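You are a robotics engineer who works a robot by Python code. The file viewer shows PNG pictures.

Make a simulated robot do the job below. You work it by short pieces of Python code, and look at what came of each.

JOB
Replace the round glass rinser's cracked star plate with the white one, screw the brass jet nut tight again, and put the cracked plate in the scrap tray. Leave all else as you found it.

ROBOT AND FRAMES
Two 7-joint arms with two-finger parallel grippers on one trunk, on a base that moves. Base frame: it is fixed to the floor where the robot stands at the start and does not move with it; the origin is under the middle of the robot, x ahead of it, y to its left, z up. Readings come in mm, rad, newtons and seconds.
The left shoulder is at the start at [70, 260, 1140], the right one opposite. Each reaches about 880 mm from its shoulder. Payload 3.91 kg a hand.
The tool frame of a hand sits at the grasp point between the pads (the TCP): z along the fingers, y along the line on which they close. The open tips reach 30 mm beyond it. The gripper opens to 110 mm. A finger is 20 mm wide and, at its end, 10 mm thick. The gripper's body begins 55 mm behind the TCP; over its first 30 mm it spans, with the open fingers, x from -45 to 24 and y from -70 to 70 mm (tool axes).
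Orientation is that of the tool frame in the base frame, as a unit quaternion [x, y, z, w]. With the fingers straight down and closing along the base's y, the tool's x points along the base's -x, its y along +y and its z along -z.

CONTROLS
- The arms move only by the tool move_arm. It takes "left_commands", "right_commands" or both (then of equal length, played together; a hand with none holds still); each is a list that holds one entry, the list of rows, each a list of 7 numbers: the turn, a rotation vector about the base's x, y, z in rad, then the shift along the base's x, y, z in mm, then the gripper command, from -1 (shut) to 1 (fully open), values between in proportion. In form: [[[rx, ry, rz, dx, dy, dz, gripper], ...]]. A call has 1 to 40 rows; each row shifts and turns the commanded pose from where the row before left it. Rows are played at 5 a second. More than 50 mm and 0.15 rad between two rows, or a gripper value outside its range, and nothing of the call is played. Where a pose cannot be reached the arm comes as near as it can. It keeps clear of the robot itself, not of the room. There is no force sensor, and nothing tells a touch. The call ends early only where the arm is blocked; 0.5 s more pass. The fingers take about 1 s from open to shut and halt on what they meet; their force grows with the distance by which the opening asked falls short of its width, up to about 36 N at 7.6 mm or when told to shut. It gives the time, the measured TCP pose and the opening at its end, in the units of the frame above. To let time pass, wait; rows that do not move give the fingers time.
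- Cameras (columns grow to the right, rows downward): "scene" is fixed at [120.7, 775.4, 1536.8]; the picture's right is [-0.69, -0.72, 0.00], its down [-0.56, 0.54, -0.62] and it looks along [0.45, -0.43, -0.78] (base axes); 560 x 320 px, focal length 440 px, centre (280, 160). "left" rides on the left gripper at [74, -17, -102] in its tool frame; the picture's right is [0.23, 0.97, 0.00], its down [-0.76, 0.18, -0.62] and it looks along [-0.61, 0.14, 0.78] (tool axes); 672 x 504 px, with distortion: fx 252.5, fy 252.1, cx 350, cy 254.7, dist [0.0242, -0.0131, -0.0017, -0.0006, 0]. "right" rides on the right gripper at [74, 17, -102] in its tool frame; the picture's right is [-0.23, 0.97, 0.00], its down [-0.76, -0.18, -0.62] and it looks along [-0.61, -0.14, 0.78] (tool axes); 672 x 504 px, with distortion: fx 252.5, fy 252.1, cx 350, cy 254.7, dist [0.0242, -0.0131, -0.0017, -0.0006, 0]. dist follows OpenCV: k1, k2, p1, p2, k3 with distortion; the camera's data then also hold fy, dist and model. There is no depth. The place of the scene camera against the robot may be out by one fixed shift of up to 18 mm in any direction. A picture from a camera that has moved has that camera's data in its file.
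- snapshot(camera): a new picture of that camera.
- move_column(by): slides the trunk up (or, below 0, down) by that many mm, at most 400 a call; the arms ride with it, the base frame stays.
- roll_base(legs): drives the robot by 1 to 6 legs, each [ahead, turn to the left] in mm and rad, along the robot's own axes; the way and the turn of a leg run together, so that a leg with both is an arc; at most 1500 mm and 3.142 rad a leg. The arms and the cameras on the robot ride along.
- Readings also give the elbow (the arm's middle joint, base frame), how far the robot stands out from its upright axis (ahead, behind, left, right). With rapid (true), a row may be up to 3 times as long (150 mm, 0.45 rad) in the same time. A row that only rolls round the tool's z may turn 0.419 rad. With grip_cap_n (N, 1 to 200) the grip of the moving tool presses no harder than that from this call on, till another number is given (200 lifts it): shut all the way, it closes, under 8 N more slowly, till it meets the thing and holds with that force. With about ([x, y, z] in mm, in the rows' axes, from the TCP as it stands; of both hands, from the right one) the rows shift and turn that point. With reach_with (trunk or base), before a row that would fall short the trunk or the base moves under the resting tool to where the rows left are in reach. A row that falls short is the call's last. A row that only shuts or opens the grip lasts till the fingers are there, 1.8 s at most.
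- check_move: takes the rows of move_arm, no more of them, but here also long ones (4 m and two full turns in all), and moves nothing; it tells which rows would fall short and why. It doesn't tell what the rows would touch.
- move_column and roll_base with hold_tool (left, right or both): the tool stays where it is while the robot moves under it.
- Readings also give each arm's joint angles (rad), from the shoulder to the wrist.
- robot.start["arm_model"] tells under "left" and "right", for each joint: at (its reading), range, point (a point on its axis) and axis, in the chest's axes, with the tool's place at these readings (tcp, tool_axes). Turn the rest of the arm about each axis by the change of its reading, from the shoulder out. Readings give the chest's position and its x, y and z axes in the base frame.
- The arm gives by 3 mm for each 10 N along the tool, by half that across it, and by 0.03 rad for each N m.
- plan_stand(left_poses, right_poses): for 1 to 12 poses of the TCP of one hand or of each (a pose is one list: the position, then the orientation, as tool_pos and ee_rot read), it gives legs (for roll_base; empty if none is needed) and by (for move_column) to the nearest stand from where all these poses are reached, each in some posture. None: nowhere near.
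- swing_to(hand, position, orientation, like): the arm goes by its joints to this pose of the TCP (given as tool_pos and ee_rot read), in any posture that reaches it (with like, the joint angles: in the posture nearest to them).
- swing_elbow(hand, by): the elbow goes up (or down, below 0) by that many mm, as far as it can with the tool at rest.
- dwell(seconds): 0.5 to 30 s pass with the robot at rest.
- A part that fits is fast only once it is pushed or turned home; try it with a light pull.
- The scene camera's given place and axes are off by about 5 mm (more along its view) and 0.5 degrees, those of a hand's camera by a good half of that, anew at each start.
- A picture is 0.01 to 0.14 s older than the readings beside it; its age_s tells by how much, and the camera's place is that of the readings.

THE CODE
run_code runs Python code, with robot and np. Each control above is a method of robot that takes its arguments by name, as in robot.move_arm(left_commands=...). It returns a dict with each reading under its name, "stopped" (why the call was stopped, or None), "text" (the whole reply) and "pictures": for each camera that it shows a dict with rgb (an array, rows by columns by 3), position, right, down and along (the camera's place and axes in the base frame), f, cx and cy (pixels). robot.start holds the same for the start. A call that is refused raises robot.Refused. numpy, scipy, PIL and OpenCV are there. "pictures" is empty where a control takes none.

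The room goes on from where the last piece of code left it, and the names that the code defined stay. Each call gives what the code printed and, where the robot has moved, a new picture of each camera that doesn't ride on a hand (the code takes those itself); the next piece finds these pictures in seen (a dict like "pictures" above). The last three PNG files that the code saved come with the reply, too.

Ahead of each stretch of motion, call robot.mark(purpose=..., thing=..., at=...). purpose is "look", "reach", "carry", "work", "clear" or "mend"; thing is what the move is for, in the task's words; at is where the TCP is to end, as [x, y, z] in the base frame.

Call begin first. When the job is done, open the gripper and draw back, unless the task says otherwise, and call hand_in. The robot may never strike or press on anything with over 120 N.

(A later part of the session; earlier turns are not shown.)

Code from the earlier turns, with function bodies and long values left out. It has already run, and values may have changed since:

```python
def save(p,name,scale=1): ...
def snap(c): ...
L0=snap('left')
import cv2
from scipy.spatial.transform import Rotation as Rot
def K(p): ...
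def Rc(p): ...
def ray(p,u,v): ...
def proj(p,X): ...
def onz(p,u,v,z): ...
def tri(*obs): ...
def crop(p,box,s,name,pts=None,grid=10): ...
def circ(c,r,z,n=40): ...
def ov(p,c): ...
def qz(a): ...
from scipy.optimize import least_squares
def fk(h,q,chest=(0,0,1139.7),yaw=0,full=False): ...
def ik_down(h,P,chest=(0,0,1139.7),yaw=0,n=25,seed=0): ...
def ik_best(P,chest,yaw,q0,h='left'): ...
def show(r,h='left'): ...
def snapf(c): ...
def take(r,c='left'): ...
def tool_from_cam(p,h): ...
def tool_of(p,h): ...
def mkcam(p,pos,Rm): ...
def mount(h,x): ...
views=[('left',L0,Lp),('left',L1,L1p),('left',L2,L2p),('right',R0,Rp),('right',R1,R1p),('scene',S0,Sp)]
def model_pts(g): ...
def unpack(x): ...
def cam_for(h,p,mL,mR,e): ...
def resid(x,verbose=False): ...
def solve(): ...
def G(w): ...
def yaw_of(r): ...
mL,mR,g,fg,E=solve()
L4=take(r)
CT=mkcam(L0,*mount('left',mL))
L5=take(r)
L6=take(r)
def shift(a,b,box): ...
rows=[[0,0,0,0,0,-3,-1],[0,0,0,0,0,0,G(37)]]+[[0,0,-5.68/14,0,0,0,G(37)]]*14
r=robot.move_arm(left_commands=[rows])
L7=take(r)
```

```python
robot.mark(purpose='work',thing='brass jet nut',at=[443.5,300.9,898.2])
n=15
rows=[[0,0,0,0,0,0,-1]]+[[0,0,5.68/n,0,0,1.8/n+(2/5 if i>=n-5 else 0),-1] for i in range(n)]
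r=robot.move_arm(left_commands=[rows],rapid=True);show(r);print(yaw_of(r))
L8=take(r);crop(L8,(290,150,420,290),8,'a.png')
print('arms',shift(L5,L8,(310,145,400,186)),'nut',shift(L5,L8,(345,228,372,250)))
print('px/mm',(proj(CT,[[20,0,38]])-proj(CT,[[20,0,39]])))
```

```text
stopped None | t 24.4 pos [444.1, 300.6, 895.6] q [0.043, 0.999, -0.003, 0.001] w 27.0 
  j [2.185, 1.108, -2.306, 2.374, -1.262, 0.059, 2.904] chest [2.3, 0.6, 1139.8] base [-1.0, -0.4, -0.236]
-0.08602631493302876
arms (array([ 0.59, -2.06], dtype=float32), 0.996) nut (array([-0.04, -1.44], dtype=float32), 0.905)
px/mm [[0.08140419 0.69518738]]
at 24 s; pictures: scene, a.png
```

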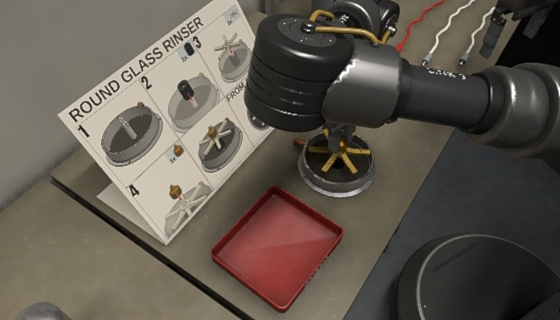

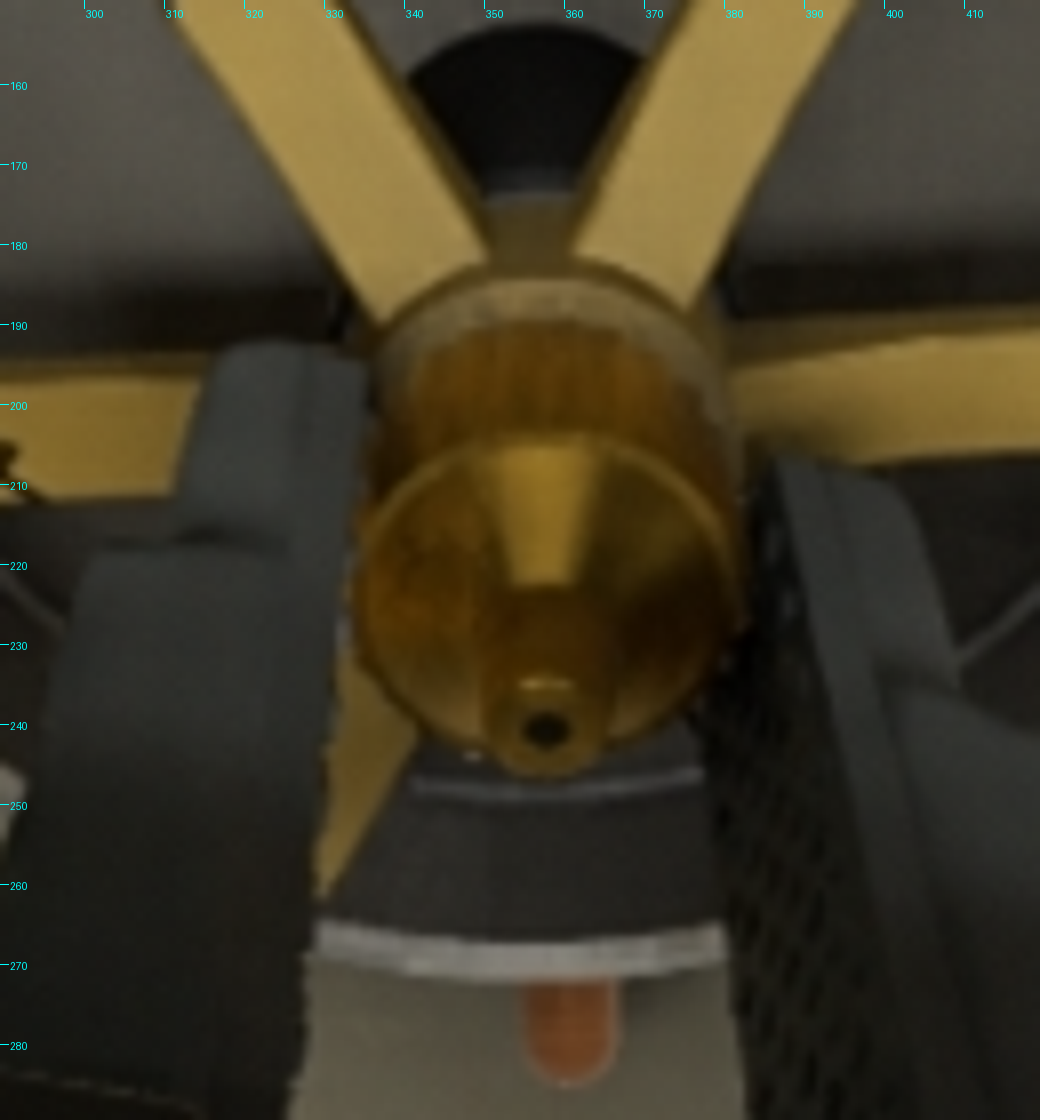

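```python
def gray(p): return cv2.cvtColor(p['rgb'],cv2.COLOR_RGB2GRAY)
def track(a,b,pts,win=17):
    p0=np.array(pts,np.float32).reshape(-1,1,2)
    p1,st,er=cv2.calcOpticalFlowPyrLK(gray(a),gray(b),p0,None,winSize=(win,win),maxLevel=2,criteria=(3,50,1e-4))
    return p1[:,0]
def twist(a,b,pts,zs):
    # pts in image a, zs tool-z depth of each; returns hand motion in tool frame of a
    X=np.array([onz(CT,u,v,z) for (u,v),z in zip(pts,zs)]);q=track(a,b,pts)
    def f(x):
        R=Rot.from_rotvec(x[3:]).as_matrix();return np.r_[(proj(CT,(X-x[:3])@R)-q).ravel(),x[3:]*10]
    s=least_squares(f,np.zeros(6),loss='soft_l1',f_scale=.2);return s.x.round(4),np.abs(s.fun).max().round(2)
pts=[(349,37),(283,113),(295,103),(408,94),(423,103),(459,192),(458,203),(258,202),(261,214),(313,143),(428,198),(287,207),(361,281),(100,178),(527,258),(514,235),(622,352),(615,338)]
zs=[91,44,44,44,44,44,44,44,44,43,43,43,70,94,64,64,40,60]
print(twist(L5,L8,pts[:16],zs[:16]))
print(twist(L5,L6,pts[:16],zs[:16]))
crop(L5,(325,175,390,255),12,'a.png',grid=5);crop(L8,(325,175,390,255),12,'b.png',grid=5)
```

```text
(array([-0.3925,  0.3597, -2.0246,  0.0092,  0.0002, -0.0031]), np.float64(499.34))
(array([-0.1004, -0.0729,  0.1731, -0.002 ,  0.0002, -0.0027]), np.float64(135.71))
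at 24 s; pictures: a.png, b.png
```

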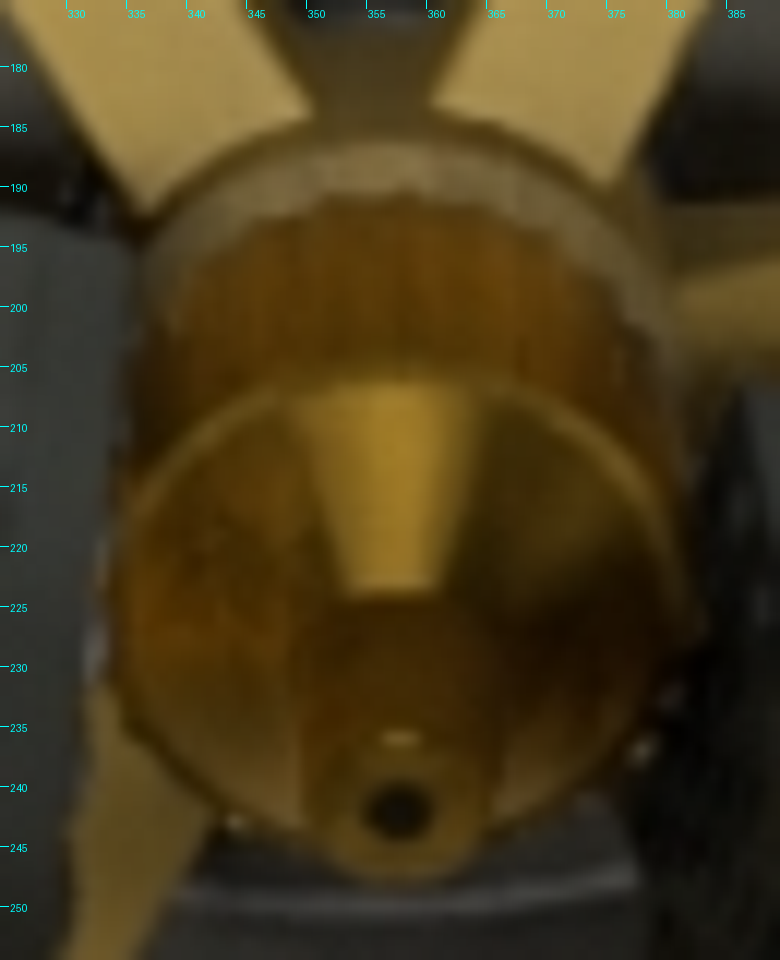

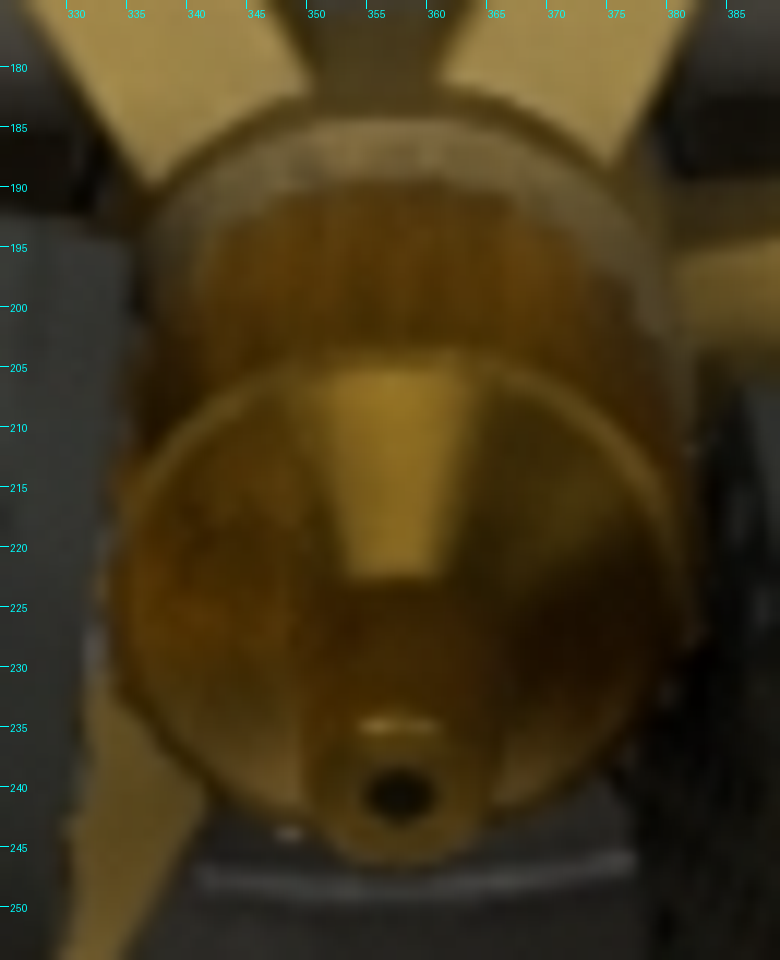

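```python
def twist(a,b,pts,zs,v=False):
    pts=np.array(pts,float);X=np.array([onz(CT,u,v_,z) for (u,v_),z in zip(pts,zs)])
    p0=pts.astype(np.float32).reshape(-1,1,2)
    q=cv2.calcOpticalFlowPyrLK(gray(a),gray(b),p0,p0.copy(),winSize=(15,15),maxLevel=0,criteria=(3,80,1e-4))[0][:,0]
    ok=np.linalg.norm(q-pts,axis=1)<8
    if v: print((q-pts).round(2).tolist())
    def f(x):
        R=Rot.from_rotvec(x[3:]).as_matrix();return np.r_[(proj(CT,(X[ok]-x[:3])@R)-q[ok]).ravel(),x[3:]*10]
    s=least_squares(f,np.zeros(6),loss='soft_l1',f_scale=.1,x_scale=[1,1,1,.01,.01,.01]);return s.x.round(4),np.abs(s.fun).max().round(2),ok.sum()
print(twist(L5,L8,pts[:16],zs[:16],True));print(twist(L5,L6,pts[:16],zs[:16]))
crop(L5,(230,15,480,300),4,'a.png',pts)
```

```text
[[1.41, -0.92], [1.68, -2.05], [1.37, -1.79], [0.29, -1.03], [-0.26, -1.42], [-0.42, -1.38], [-0.44, -1.52], [1.0, -2.53], [0.98, -2.65], [1.0, -2.3], [-0.13, -1.63], [0.75, -2.55], [-0.21, -1.63], [2.46, -2.84], [-0.62, -0.27], [-0.44, 0.36]]
(array([-0.4834,  0.2044, -1.7976,  0.006 ,  0.0003, -0.0041]), np.float64(1.04), np.int64(16))
(array([-0.0608,  0.0061,  0.0358, -0.0001,  0.0002, -0.0018]), np.float64(0.4), np.int64(16))
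at 24 s; pictures: a.png
```

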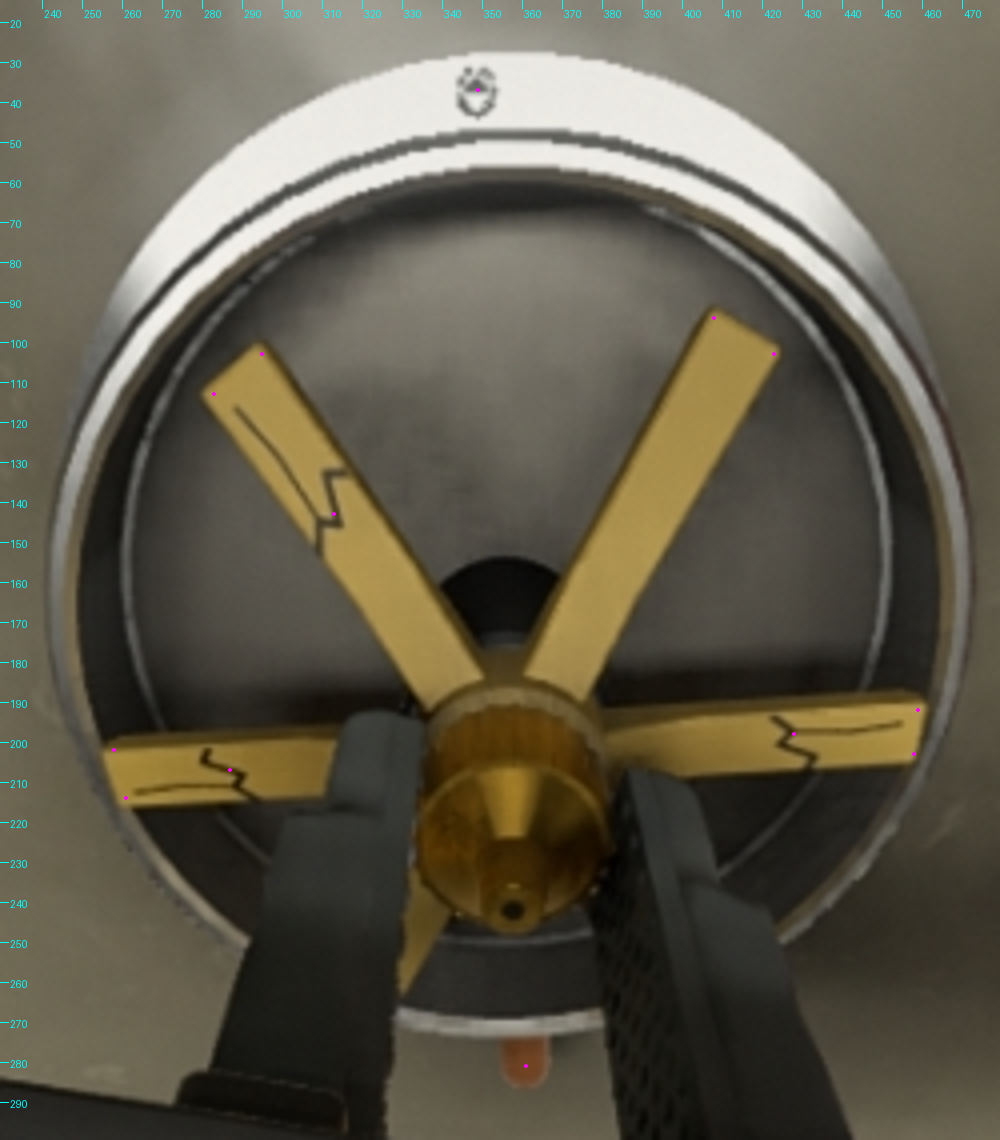

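```python
cz=898.2
def unscrew(ease,rise=1.4,bias=2.0):
    n=14
    rows=[[0,0,0,0,0,-ease,G(37)],[0,0,0,0,0,0,G(37)]]+[[0,0,-5.68/n,0,0,0,G(37)]]*n+[[0,0,0,0,0,0,G(37)]]+[[0,0,0,0,0,0,-1]]
    n=15
    rows+=[[0,0,5.68/n,0,0,rise/n+(bias/4 if i>=n-4 else 0),-1] for i in range(n)]
    return robot.move_arm(left_commands=[rows],rapid=True)
robot.mark(purpose='work',thing='brass jet nut',at=[443.5,300.9,898.9])
r=unscrew(2.7);cz+=-2.7+3.4;show(r);print(yaw_of(r),cz)
L9=take(r);crop(L9,(290,150,420,290),8,'a.png')
print(twist(L8,L9,pts[:16],zs[:16]));print('arms',shift(L8,L9,(310,145,400,186)),'nut',shift(L8,L9,(345,228,372,250)))
```

```text
stopped None | t 31.7 pos [444.2, 300.6, 895.8] q [0.042, 0.999, -0.001, 0.002] w 26.7 
  j [2.173, 1.108, -2.304, 2.374, -1.26, 0.047, 2.904] chest [0.8, 0.1, 1143.0] base [-1.0, -0.4, -0.236]
-0.08403086111601347 898.9000000000001
(array([-0.0822, -0.0656, -0.1392, -0.0028, -0.0025, -0.003 ]), np.float64(0.44), np.int64(16))
arms (array([ 0.14, -0.35], dtype=float32), 0.989) nut (array([0.08, 1.06], dtype=float32), 0.884)
at 32 s; pictures: scene, a.png
```

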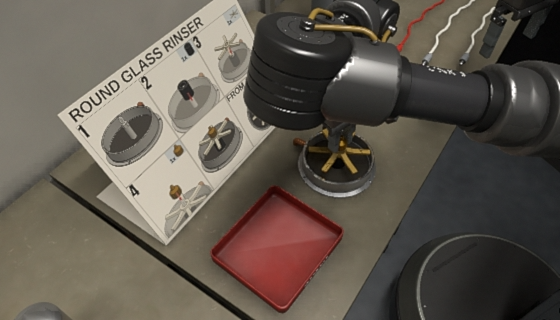

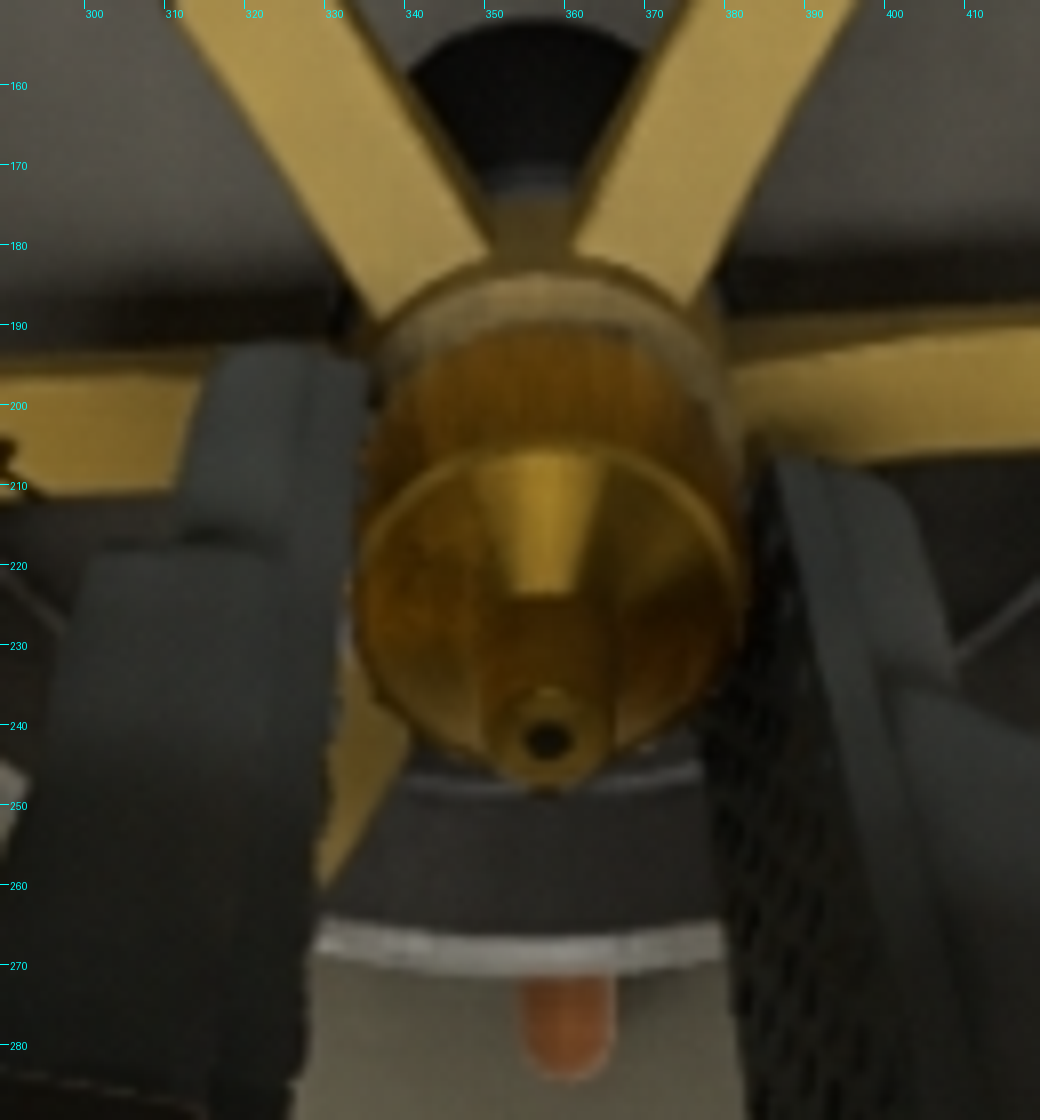

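```python
robot.mark(purpose='work',thing='brass jet nut',at=[443.5,300.9,900.2])
r=unscrew(2.5,1.3,2.5);cz+=-2.5+3.8;show(r);print(yaw_of(r),cz)
L10=take(r);crop(L10,(290,150,420,290),8,'a.png')
print(twist(L9,L10,pts[:16],zs[:16]));print('arms',shift(L9,L10,(310,145,400,186)),'nut',shift(L9,L10,(345,228,372,250)))
```

```text
stopped None | t 38.9 pos [442.9, 301.9, 897.8] q [0.044, 0.999, -0.002, 0.001] w 26.6 
  j [2.187, 1.107, -2.313, 2.375, -1.257, 0.052, 2.902] chest [1.2, -0.6, 1141.9] base [-1.0, -0.4, -0.236]
-0.0880269457309437 900.2
(array([ 0.0588, -0.0045, -1.6081,  0.0005, -0.0009,  0.0037]), np.float64(0.58), np.int64(16))
arms (array([-0.22, -1.17], dtype=float32), 0.994) nut (array([ 0.02, -0.56], dtype=float32), 0.932)
at 39 s; pictures: scene, a.png
```

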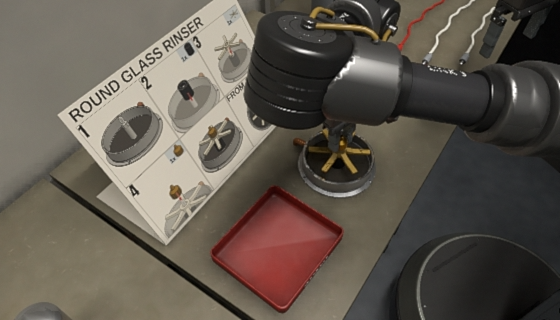

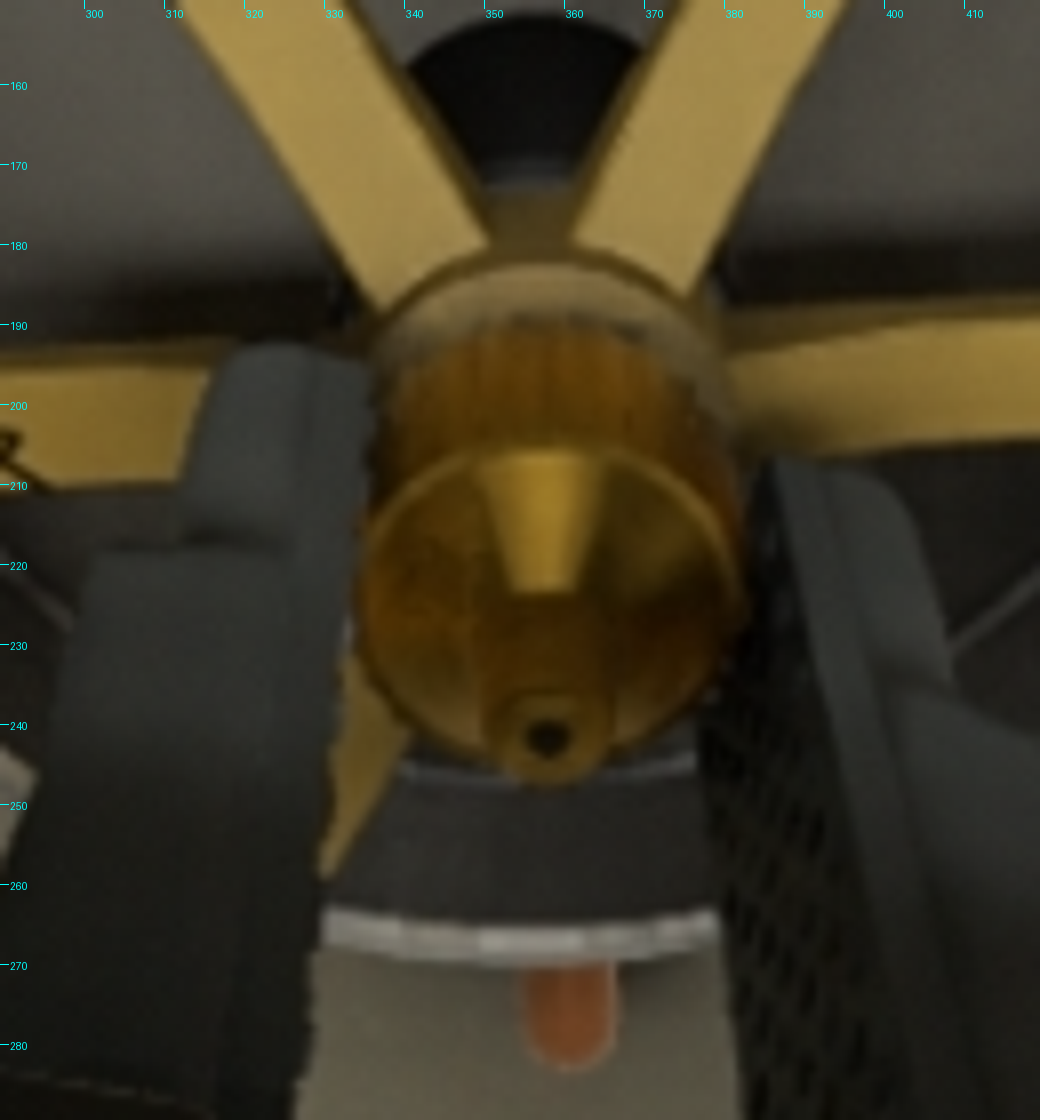

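```python
robot.mark(purpose='work',thing='brass jet nut',at=[443.5,300.9,901.0])
r=unscrew(3.1,1.15,2.75);cz+=-3.1+3.9;show(r);print(yaw_of(r),cz)
L11=take(r);crop(L11,(290,150,420,290),8,'a.png')
print(twist(L10,L11,pts[:16],zs[:16]));print('arms',shift(L10,L11,(310,145,400,186)),'nut',shift(L10,L11,(345,228,372,250)))
```

```text
stopped None | t 46.1 pos [444.1, 300.8, 902.4] q [0.044, 0.999, 0.0, 0.001] w 26.4 
  j [2.203, 1.105, -2.307, 2.377, -1.271, 0.075, 2.906] chest [1.4, -0.2, 1140.5] base [-1.0, -0.4, -0.236]
-0.08803128217420444 901.0
(array([ 0.299 ,  0.5087, -3.101 , -0.0032,  0.0045,  0.0003]), np.float64(0.87), np.int64(16))
arms (array([-1.49, -1.73], dtype=float32), 0.989) nut (array([-0.38,  2.65], dtype=float32), 0.849)
at 46 s; pictures: scene, a.png
```

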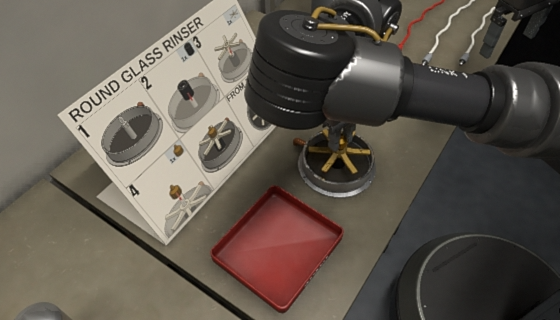

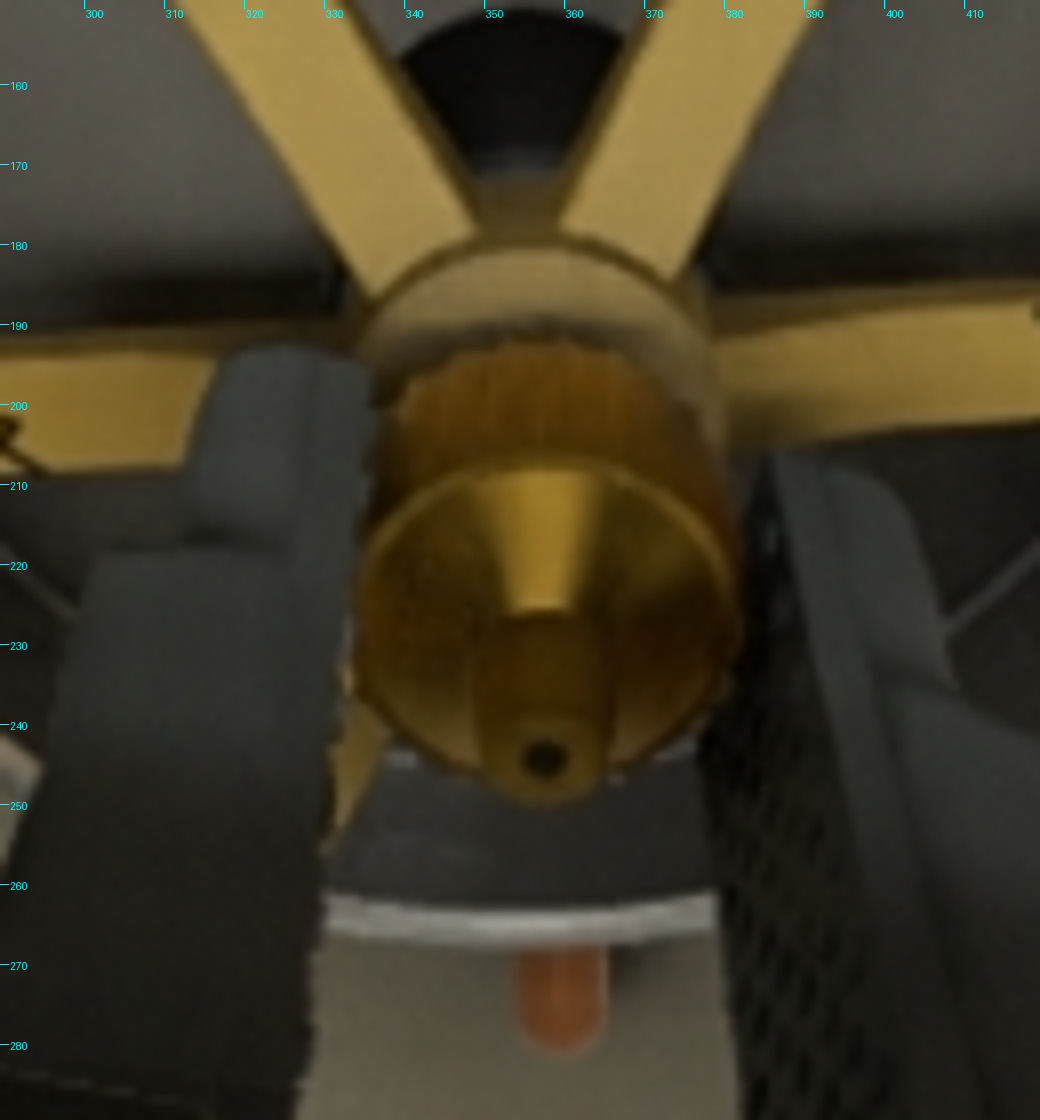

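```python
robot.mark(purpose='carry',thing='brass jet nut',at=[443.5,300.9,931])
r=robot.move_arm(left_commands=[[[0,0,0,0,0,4,-1],[0,0,0,0,0,10,-1],[0,0,0,0,0,16,-1]]]);cz+=30;show(r)
L12=take(r);crop(L12,(290,130,420,270),8,'a.png');save(L12,'b.png',2)
print('nut',shift(L11,L12,(345,228,372,250)))
def wcam(p,e=np.zeros(6),h='left'): return cam_for(h,p,mL,mR,e)
cams=[cam_for(h,p,mL,mR,e) for (h,p,d),e in zip(views,E)]
print('card corner',tri((cams[1],289,192.3),(cams[6],219.5,253.3),(cams[4],594,231.5)))
for P in ([480,170,832],[480,170,931]):
    q,e,m=ik_best(np.array(P),(0,0,1140),-0.239,np.array(r['left_joint angles'][:6]))
    p,T=fk('left',list(q)+[0],(0,0,1140),-0.239);print(q.round(2),e,m,np.arctan2(-T[1,0],-T[0,0]))
```

```text
stopped None | t 47.0 pos [443.7, 302.1, 931.9] q [0.046, 0.999, 0.001, 0.002] w 26.4 
  j [2.297, 1.103, -2.297, 2.389, -1.311, 0.166, 2.913] chest [-0.7, -0.6, 1140.3] base [-1.0, -0.4, -0.236]
nut (array([-0.14,  0.02], dtype=float32), 0.82)
card corner (array([624.2, 259.3, 801.5]), [0.3, 0.4, 0.2])
[ 1.8   0.71 -2.1   2.17 -1.16 -0.06] 0.0004112362318644499 0.30678421567912983 3.0703618089490075
[ 2.1   0.7  -2.13  2.24 -1.17  0.19] 0.0005602667317509746 0.27016062025351184 3.008832277200037
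at 47 s; pictures: scene, a.png, b.png
```

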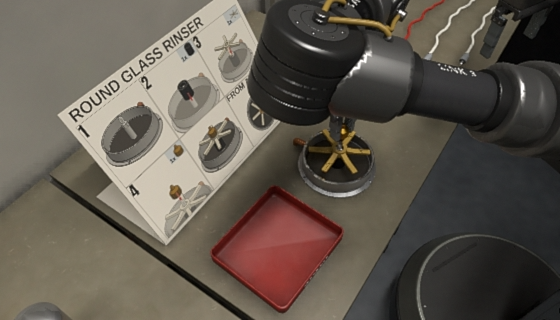

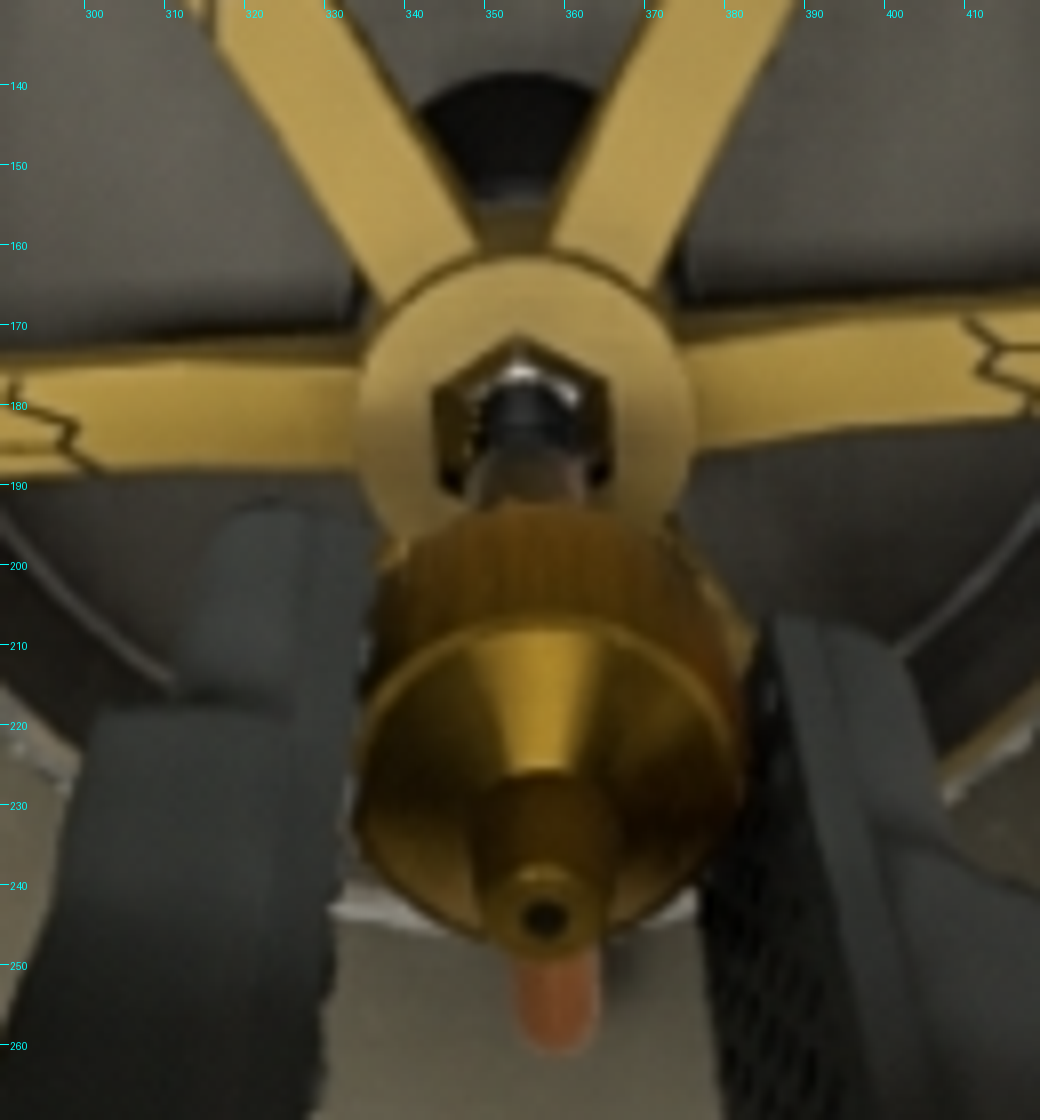

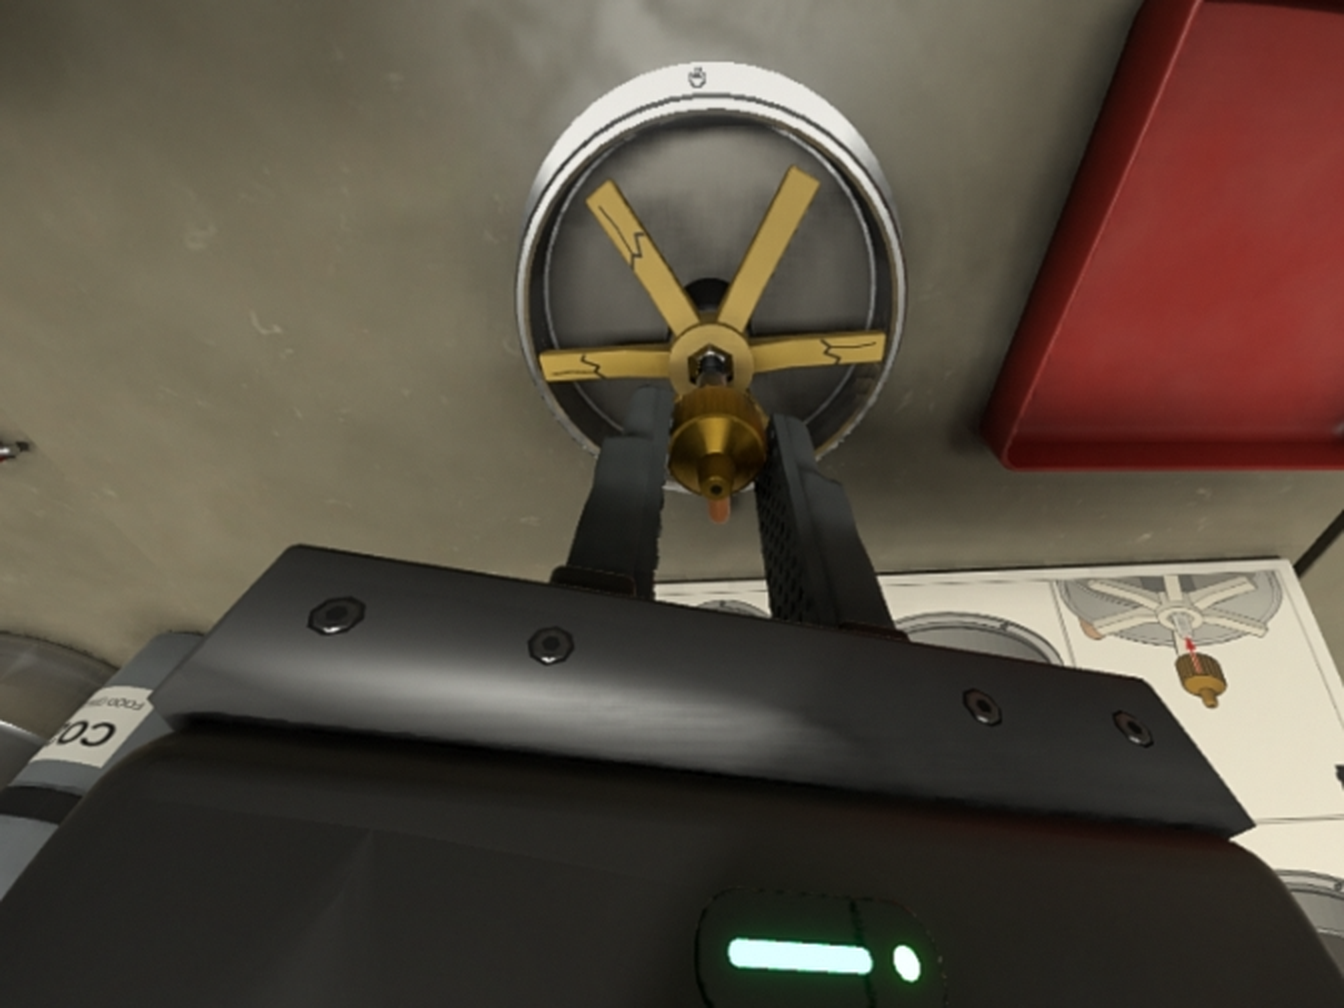

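```python
from scipy.interpolate import PchipInterpolator
cp=np.array([443.5,300.9,cz,-0.09]);gw=-1
def plan(wps,step=30,rstep=0.13,slow=True):
    # wps: list of (x,y,z,yaw,grip); smooth path from the commanded pose
    W=np.vstack([np.r_[cp,gw]]+[np.array(w,float) for w in wps])
    seg=np.maximum(np.maximum(np.linalg.norm(np.diff(W[:,:3],axis=0),axis=1)/step,np.abs(np.diff(W[:,3]))/rstep),0.3)
    s=np.r_[0,np.cumsum(seg)];f=PchipInterpolator(s,W)
    n=int(np.ceil(s[-1]))+(2 if slow else 0)
    while True:
        t=np.linspace(0,1,n+1)
        if slow: t=0.45*t+0.55*(3*t**2-2*t**3)
        Pp=f(t*s[-1]);D=np.diff(Pp,axis=0)
        if np.linalg.norm(D[:,:3],axis=1).max()<48 and np.abs(D[:,3]).max()<0.148: break
        n+=1
    return [[0,0,d[3],d[0],d[1],d[2],float(np.clip(p[4],-1,1))] for d,p in zip(D,Pp[1:])]
def play(rows,**kw):
    global cp,gw
    rows=[[float(x) for x in w] for w in rows]
    r=robot.move_arm(left_commands=[rows],**kw);A=np.array(rows)
    cp=cp+np.r_[A[:,3:6].sum(0),A[:,2].sum()];gw=A[-1,6];show(r);print('  cmd',cp.round(2),'yaw',round(yaw_of(r),3));return r
rows=plan([(462,235,928,-0.27,-1),(478,180,895,-0.42,-1),(480,170,850,-0.44,-1),(480,170,836,-0.44,-1)])
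rows+=[[0,0,0,0,0,-3,-1],[0,0,0,0,0,-2.2,-1]]
print(np.array(rows).round(1));print(robot.check_move(left_commands=[rows])['text'])
robot.mark(purpose='carry',thing='brass jet nut',at=[480,170,831])
r=play(rows)
L13=take(r);crop(L13,(290,150,420,290),8,'a.png');save(L13,'b.png',2);R13=snapf('right');save(R13,'c.png',2)
print('nut',shift(L12,L13,(345,228,372,250)),tool_from_cam(L13,'left')[0])
```

```text
[[  0.    0.   -0.    3.8 -13.6  -0.1  -1. ]
 [  0.    0.   -0.1   5.4 -19.3  -0.6  -1. ]
 [  0.    0.   -0.1   6.4 -22.6  -1.4  -1. ]
 [  0.    0.   -0.1   7.2 -24.9  -4.2  -1. ]
 [  0.    0.   -0.1   7.8 -26.2 -14.   -1. ]
 [  0.    0.   -0.    4.2 -15.4 -17.9  -1. ]
 [  0.    0.   -0.    1.4  -6.8 -22.7  -1. ]
 [  0.    0.   -0.    0.4  -2.2 -20.6  -1. ]
 [  0.    0.    0.    0.    0.  -13.4  -1. ]
 [  0.    0.    0.    0.    0.   -3.   -1. ]
 [  0.    0.    0.    0.    0.   -2.2  -1. ]]
every row is in reach
stopped None | t 49.5 pos [481.4, 169.9, 831.1] q [0.219, 0.976, 0.001, 0.0] w 26.4 
  j [1.841, 0.689, -2.173, 2.169, -1.103, -0.061, 2.773] chest [-0.6, -0.5, 1140.3] base [-1.0, -0.4, -0.236]
  cmd [480.   170.   830.8   -0.44] yaw -0.441
nut (array([-0.07,  0.07], dtype=float32), 0.719) [480.9689869  169.84433159 832.21351757]
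at 50 s; pictures: scene, a.png, b.png, c.png
```

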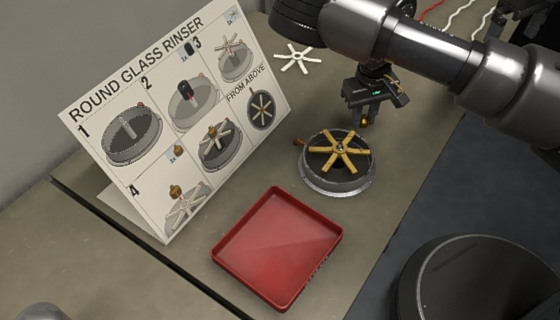

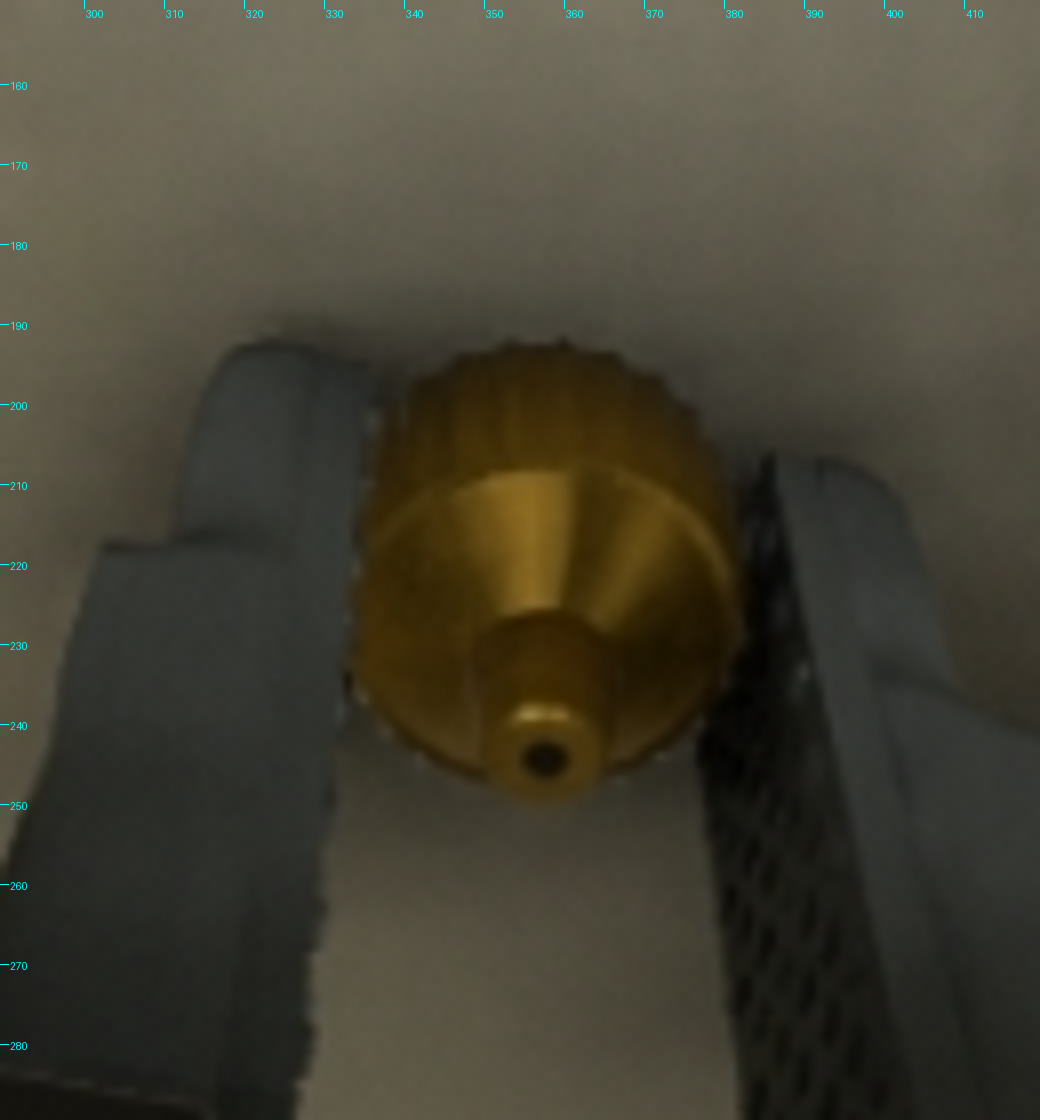

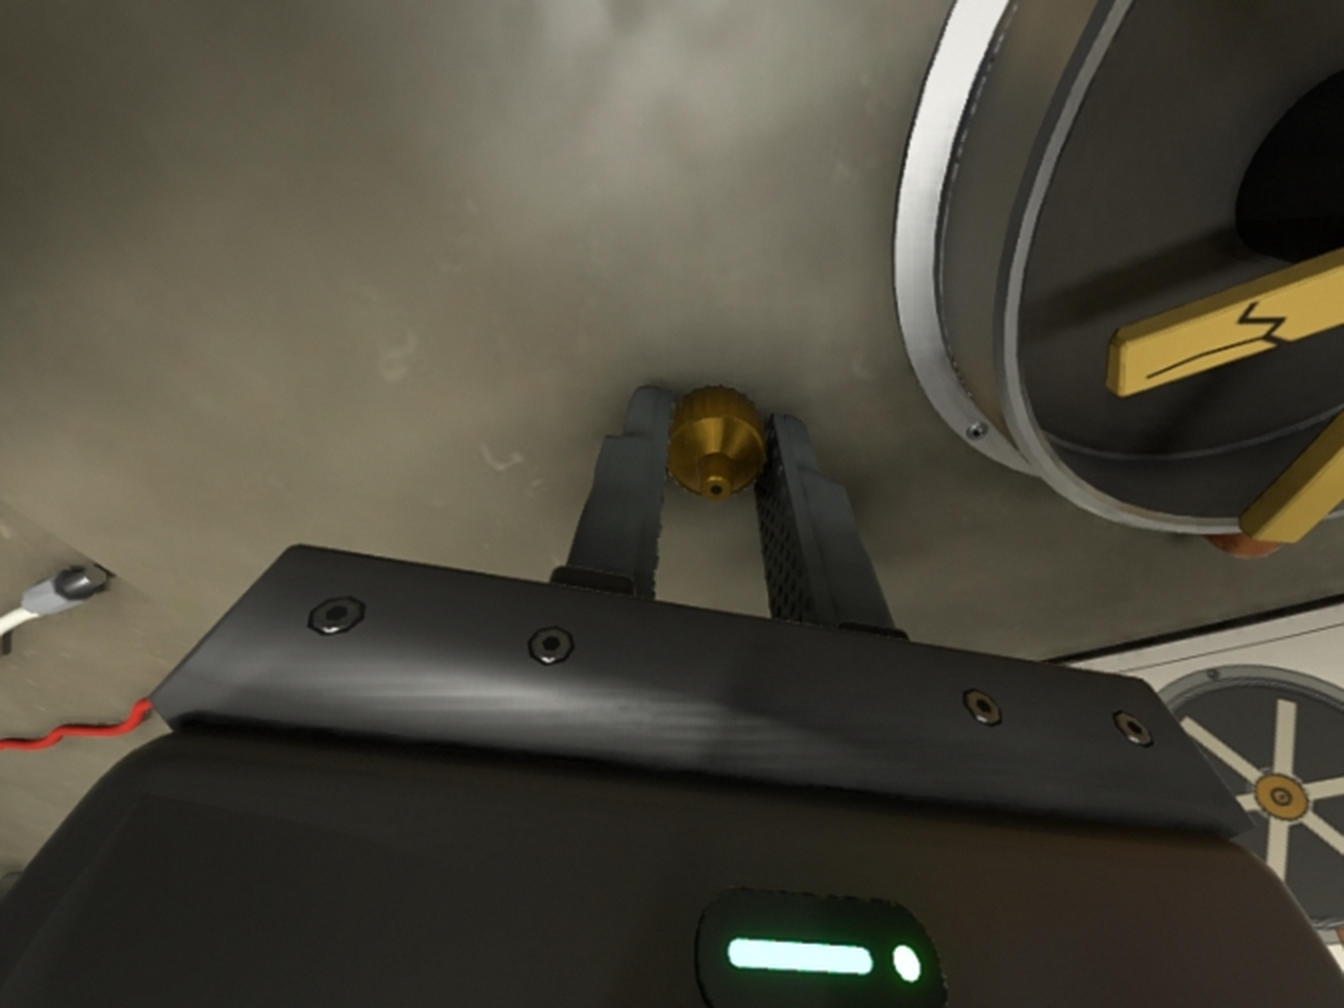

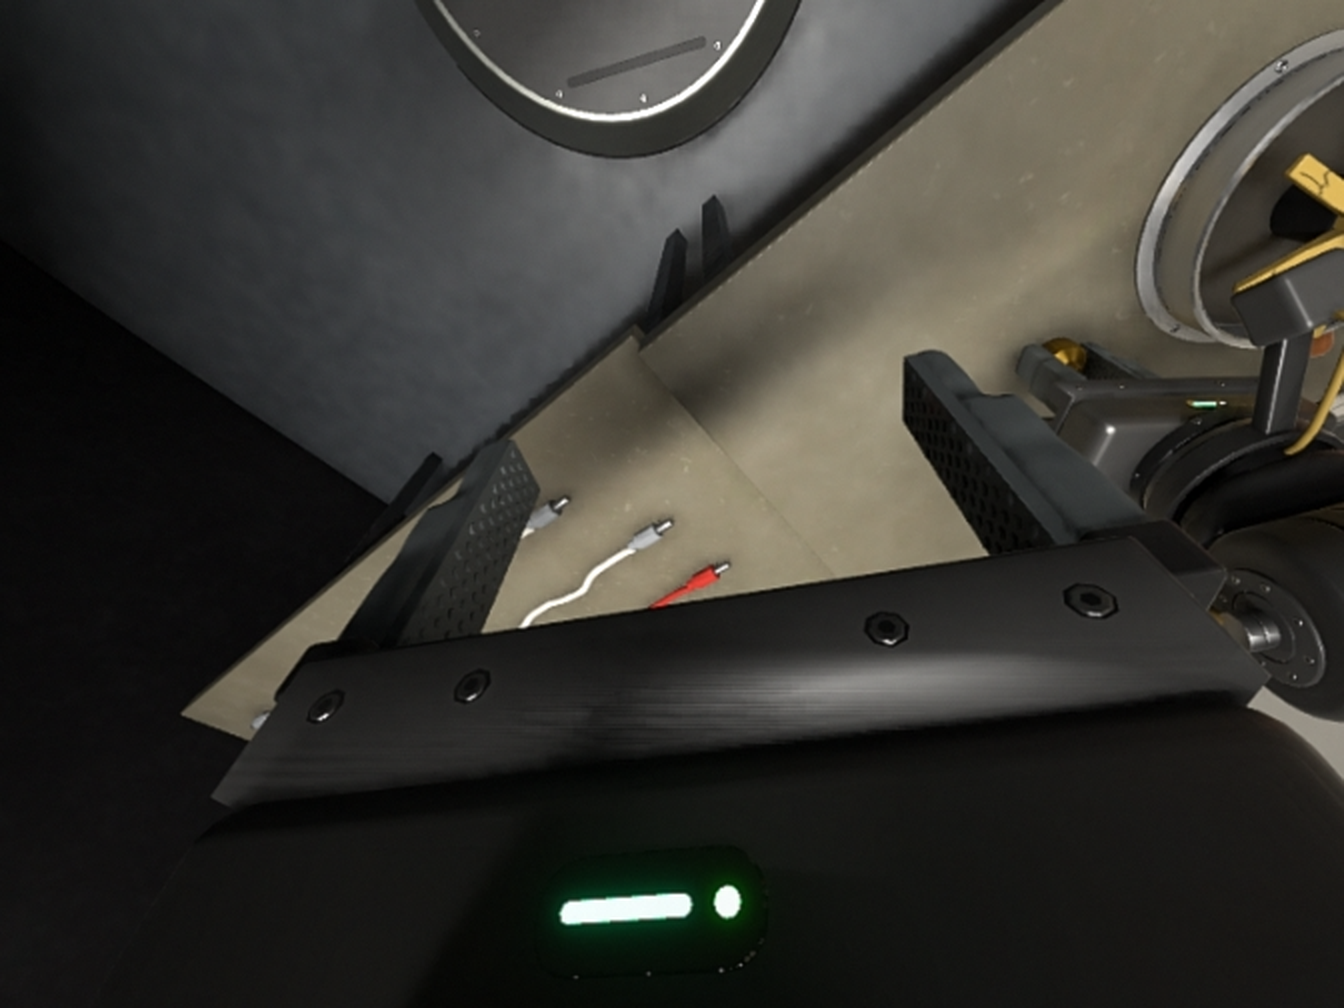

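```python
crop(L13,(170,140,290,290),6,'a.png');crop(L12,(70,90,190,200),6,'b.png');crop(L13,(470,195,510,235),12,'c.png',grid=5)
D=model_pts(g);c13=wcam(L13);print(proj(c13,[D['S3'],D['F'],D['E']]),tool_of(L13,'left')[0])
print(tri((c13,251.5,233.5),(wcam(L12),131.5,165.5)))
```

```text
[[489.25120143 213.89961842]
 [562.55520814 181.73904244]
 [637.53885975 267.82654575]] [481.18449345 169.87216579 831.65675878]
(array([479.2, 107.1, 803.2]), [0.4, 0.4])
at 50 s; pictures: a.png, b.png, c.png
```

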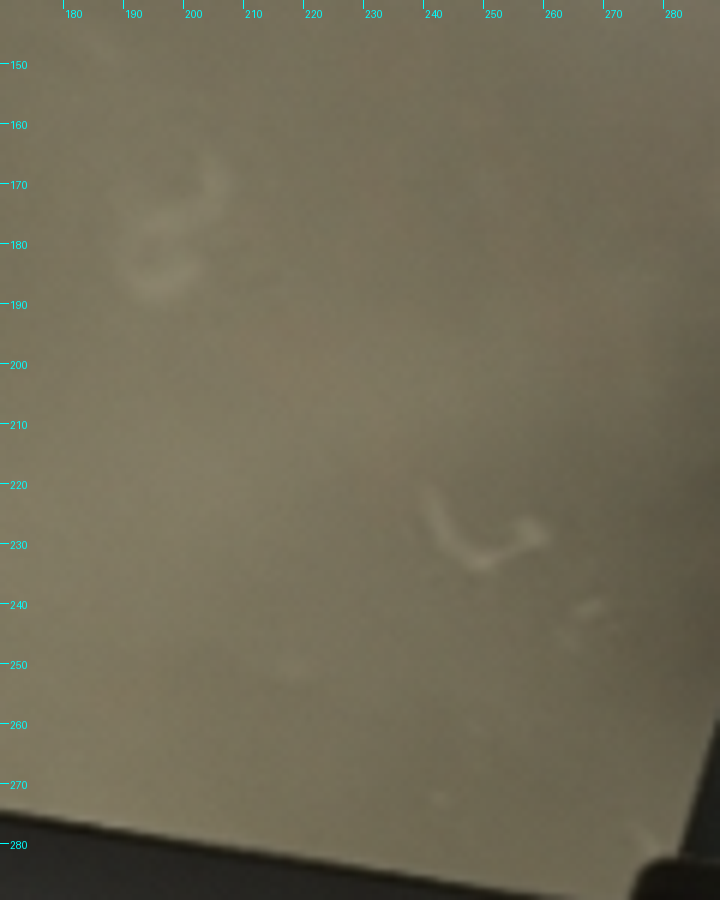

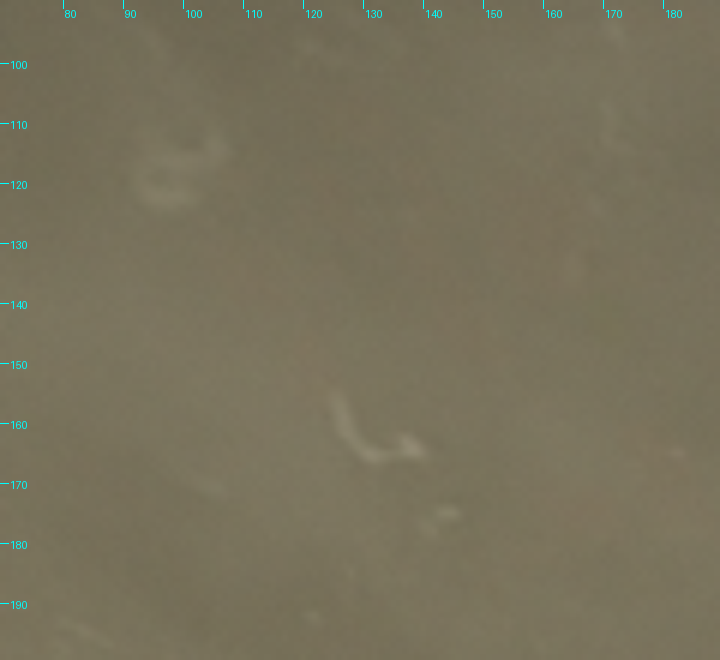

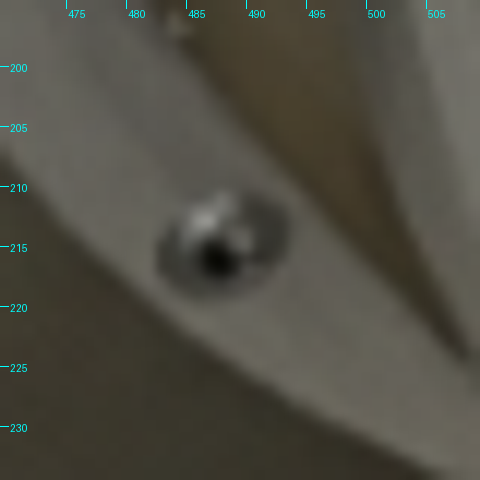

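```python
for a,b in [((250,233),(131.5,165.5)),((267.5,240.8),(144,175)),((243,272.5),(121.5,192)),((258,228),(138,163.7))]: print(tri((c13,*a),(wcam(L12),*b)))
print('arm width',np.linalg.norm(onz(cams[6],349.3,76,850.4)-onz(cams[6],365.7,76,850.4)))
robot.mark(purpose='clear',thing='brass jet nut',at=[480,170,890])
r=play([[0,0,0,0,0,0,G(42)]])
L14=take(r);crop(L14,(290,150,420,290),8,'a.png');print('nut',shift(L13,L14,(345,228,372,252)))
NUTSPOT=cp.copy()
robot.mark(purpose='reach',thing='cracked star plate',at=[443.5,300.9,873])
rows=plan([(480,170,866,-0.44,G(50)),(474,192,903,-0.42,G(62)),(455,262,915,-0.35,G(72)),(443.3,300.9,910,-0.317,G(72))])
r=play(rows)
L15=take(r);save(L15,'b.png',2);crop(L15,(310,150,400,240),11,'c.png',grid=5)
```

```text
(array([481.1, 103.8, 799.1]), [0.3, 0.3])
(array([488.6, 111.9, 799.3]), [0.2, 0.2])
(array([507.6,  87.2, 802.6]), [0.3, 0.3])
(array([478.6, 110.1, 799. ]), [0.4, 0.4])
arm width 9.372948685202042
stopped None | t 50.3 pos [479.8, 171.3, 831.3] q [0.219, 0.976, 0.0, 0.0] w 42.5 
  j [1.84, 0.691, -2.173, 2.173, -1.101, -0.063, 2.773] chest [-0.3, -0.5, 1140.2] base [-1.0, -0.4, -0.236]
  cmd [480.   170.   830.8   -0.44] yaw -0.441
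nut (array([-1.32,  1.61], dtype=float32), 0.741)
stopped None | t 52.6 pos [442.9, 301.3, 911.5] q [0.158, 0.987, 0.0, 0.003] w 71.6 
  j [2.176, 1.129, -2.229, 2.386, -1.321, 0.093, 2.679] chest [0.4, -0.5, 1142.2] base [-1.0, -0.4, -0.236]
  cmd [443.3  300.9  910.    -0.32] yaw -0.317
at 53 s; pictures: scene, a.png, b.png, c.png
```

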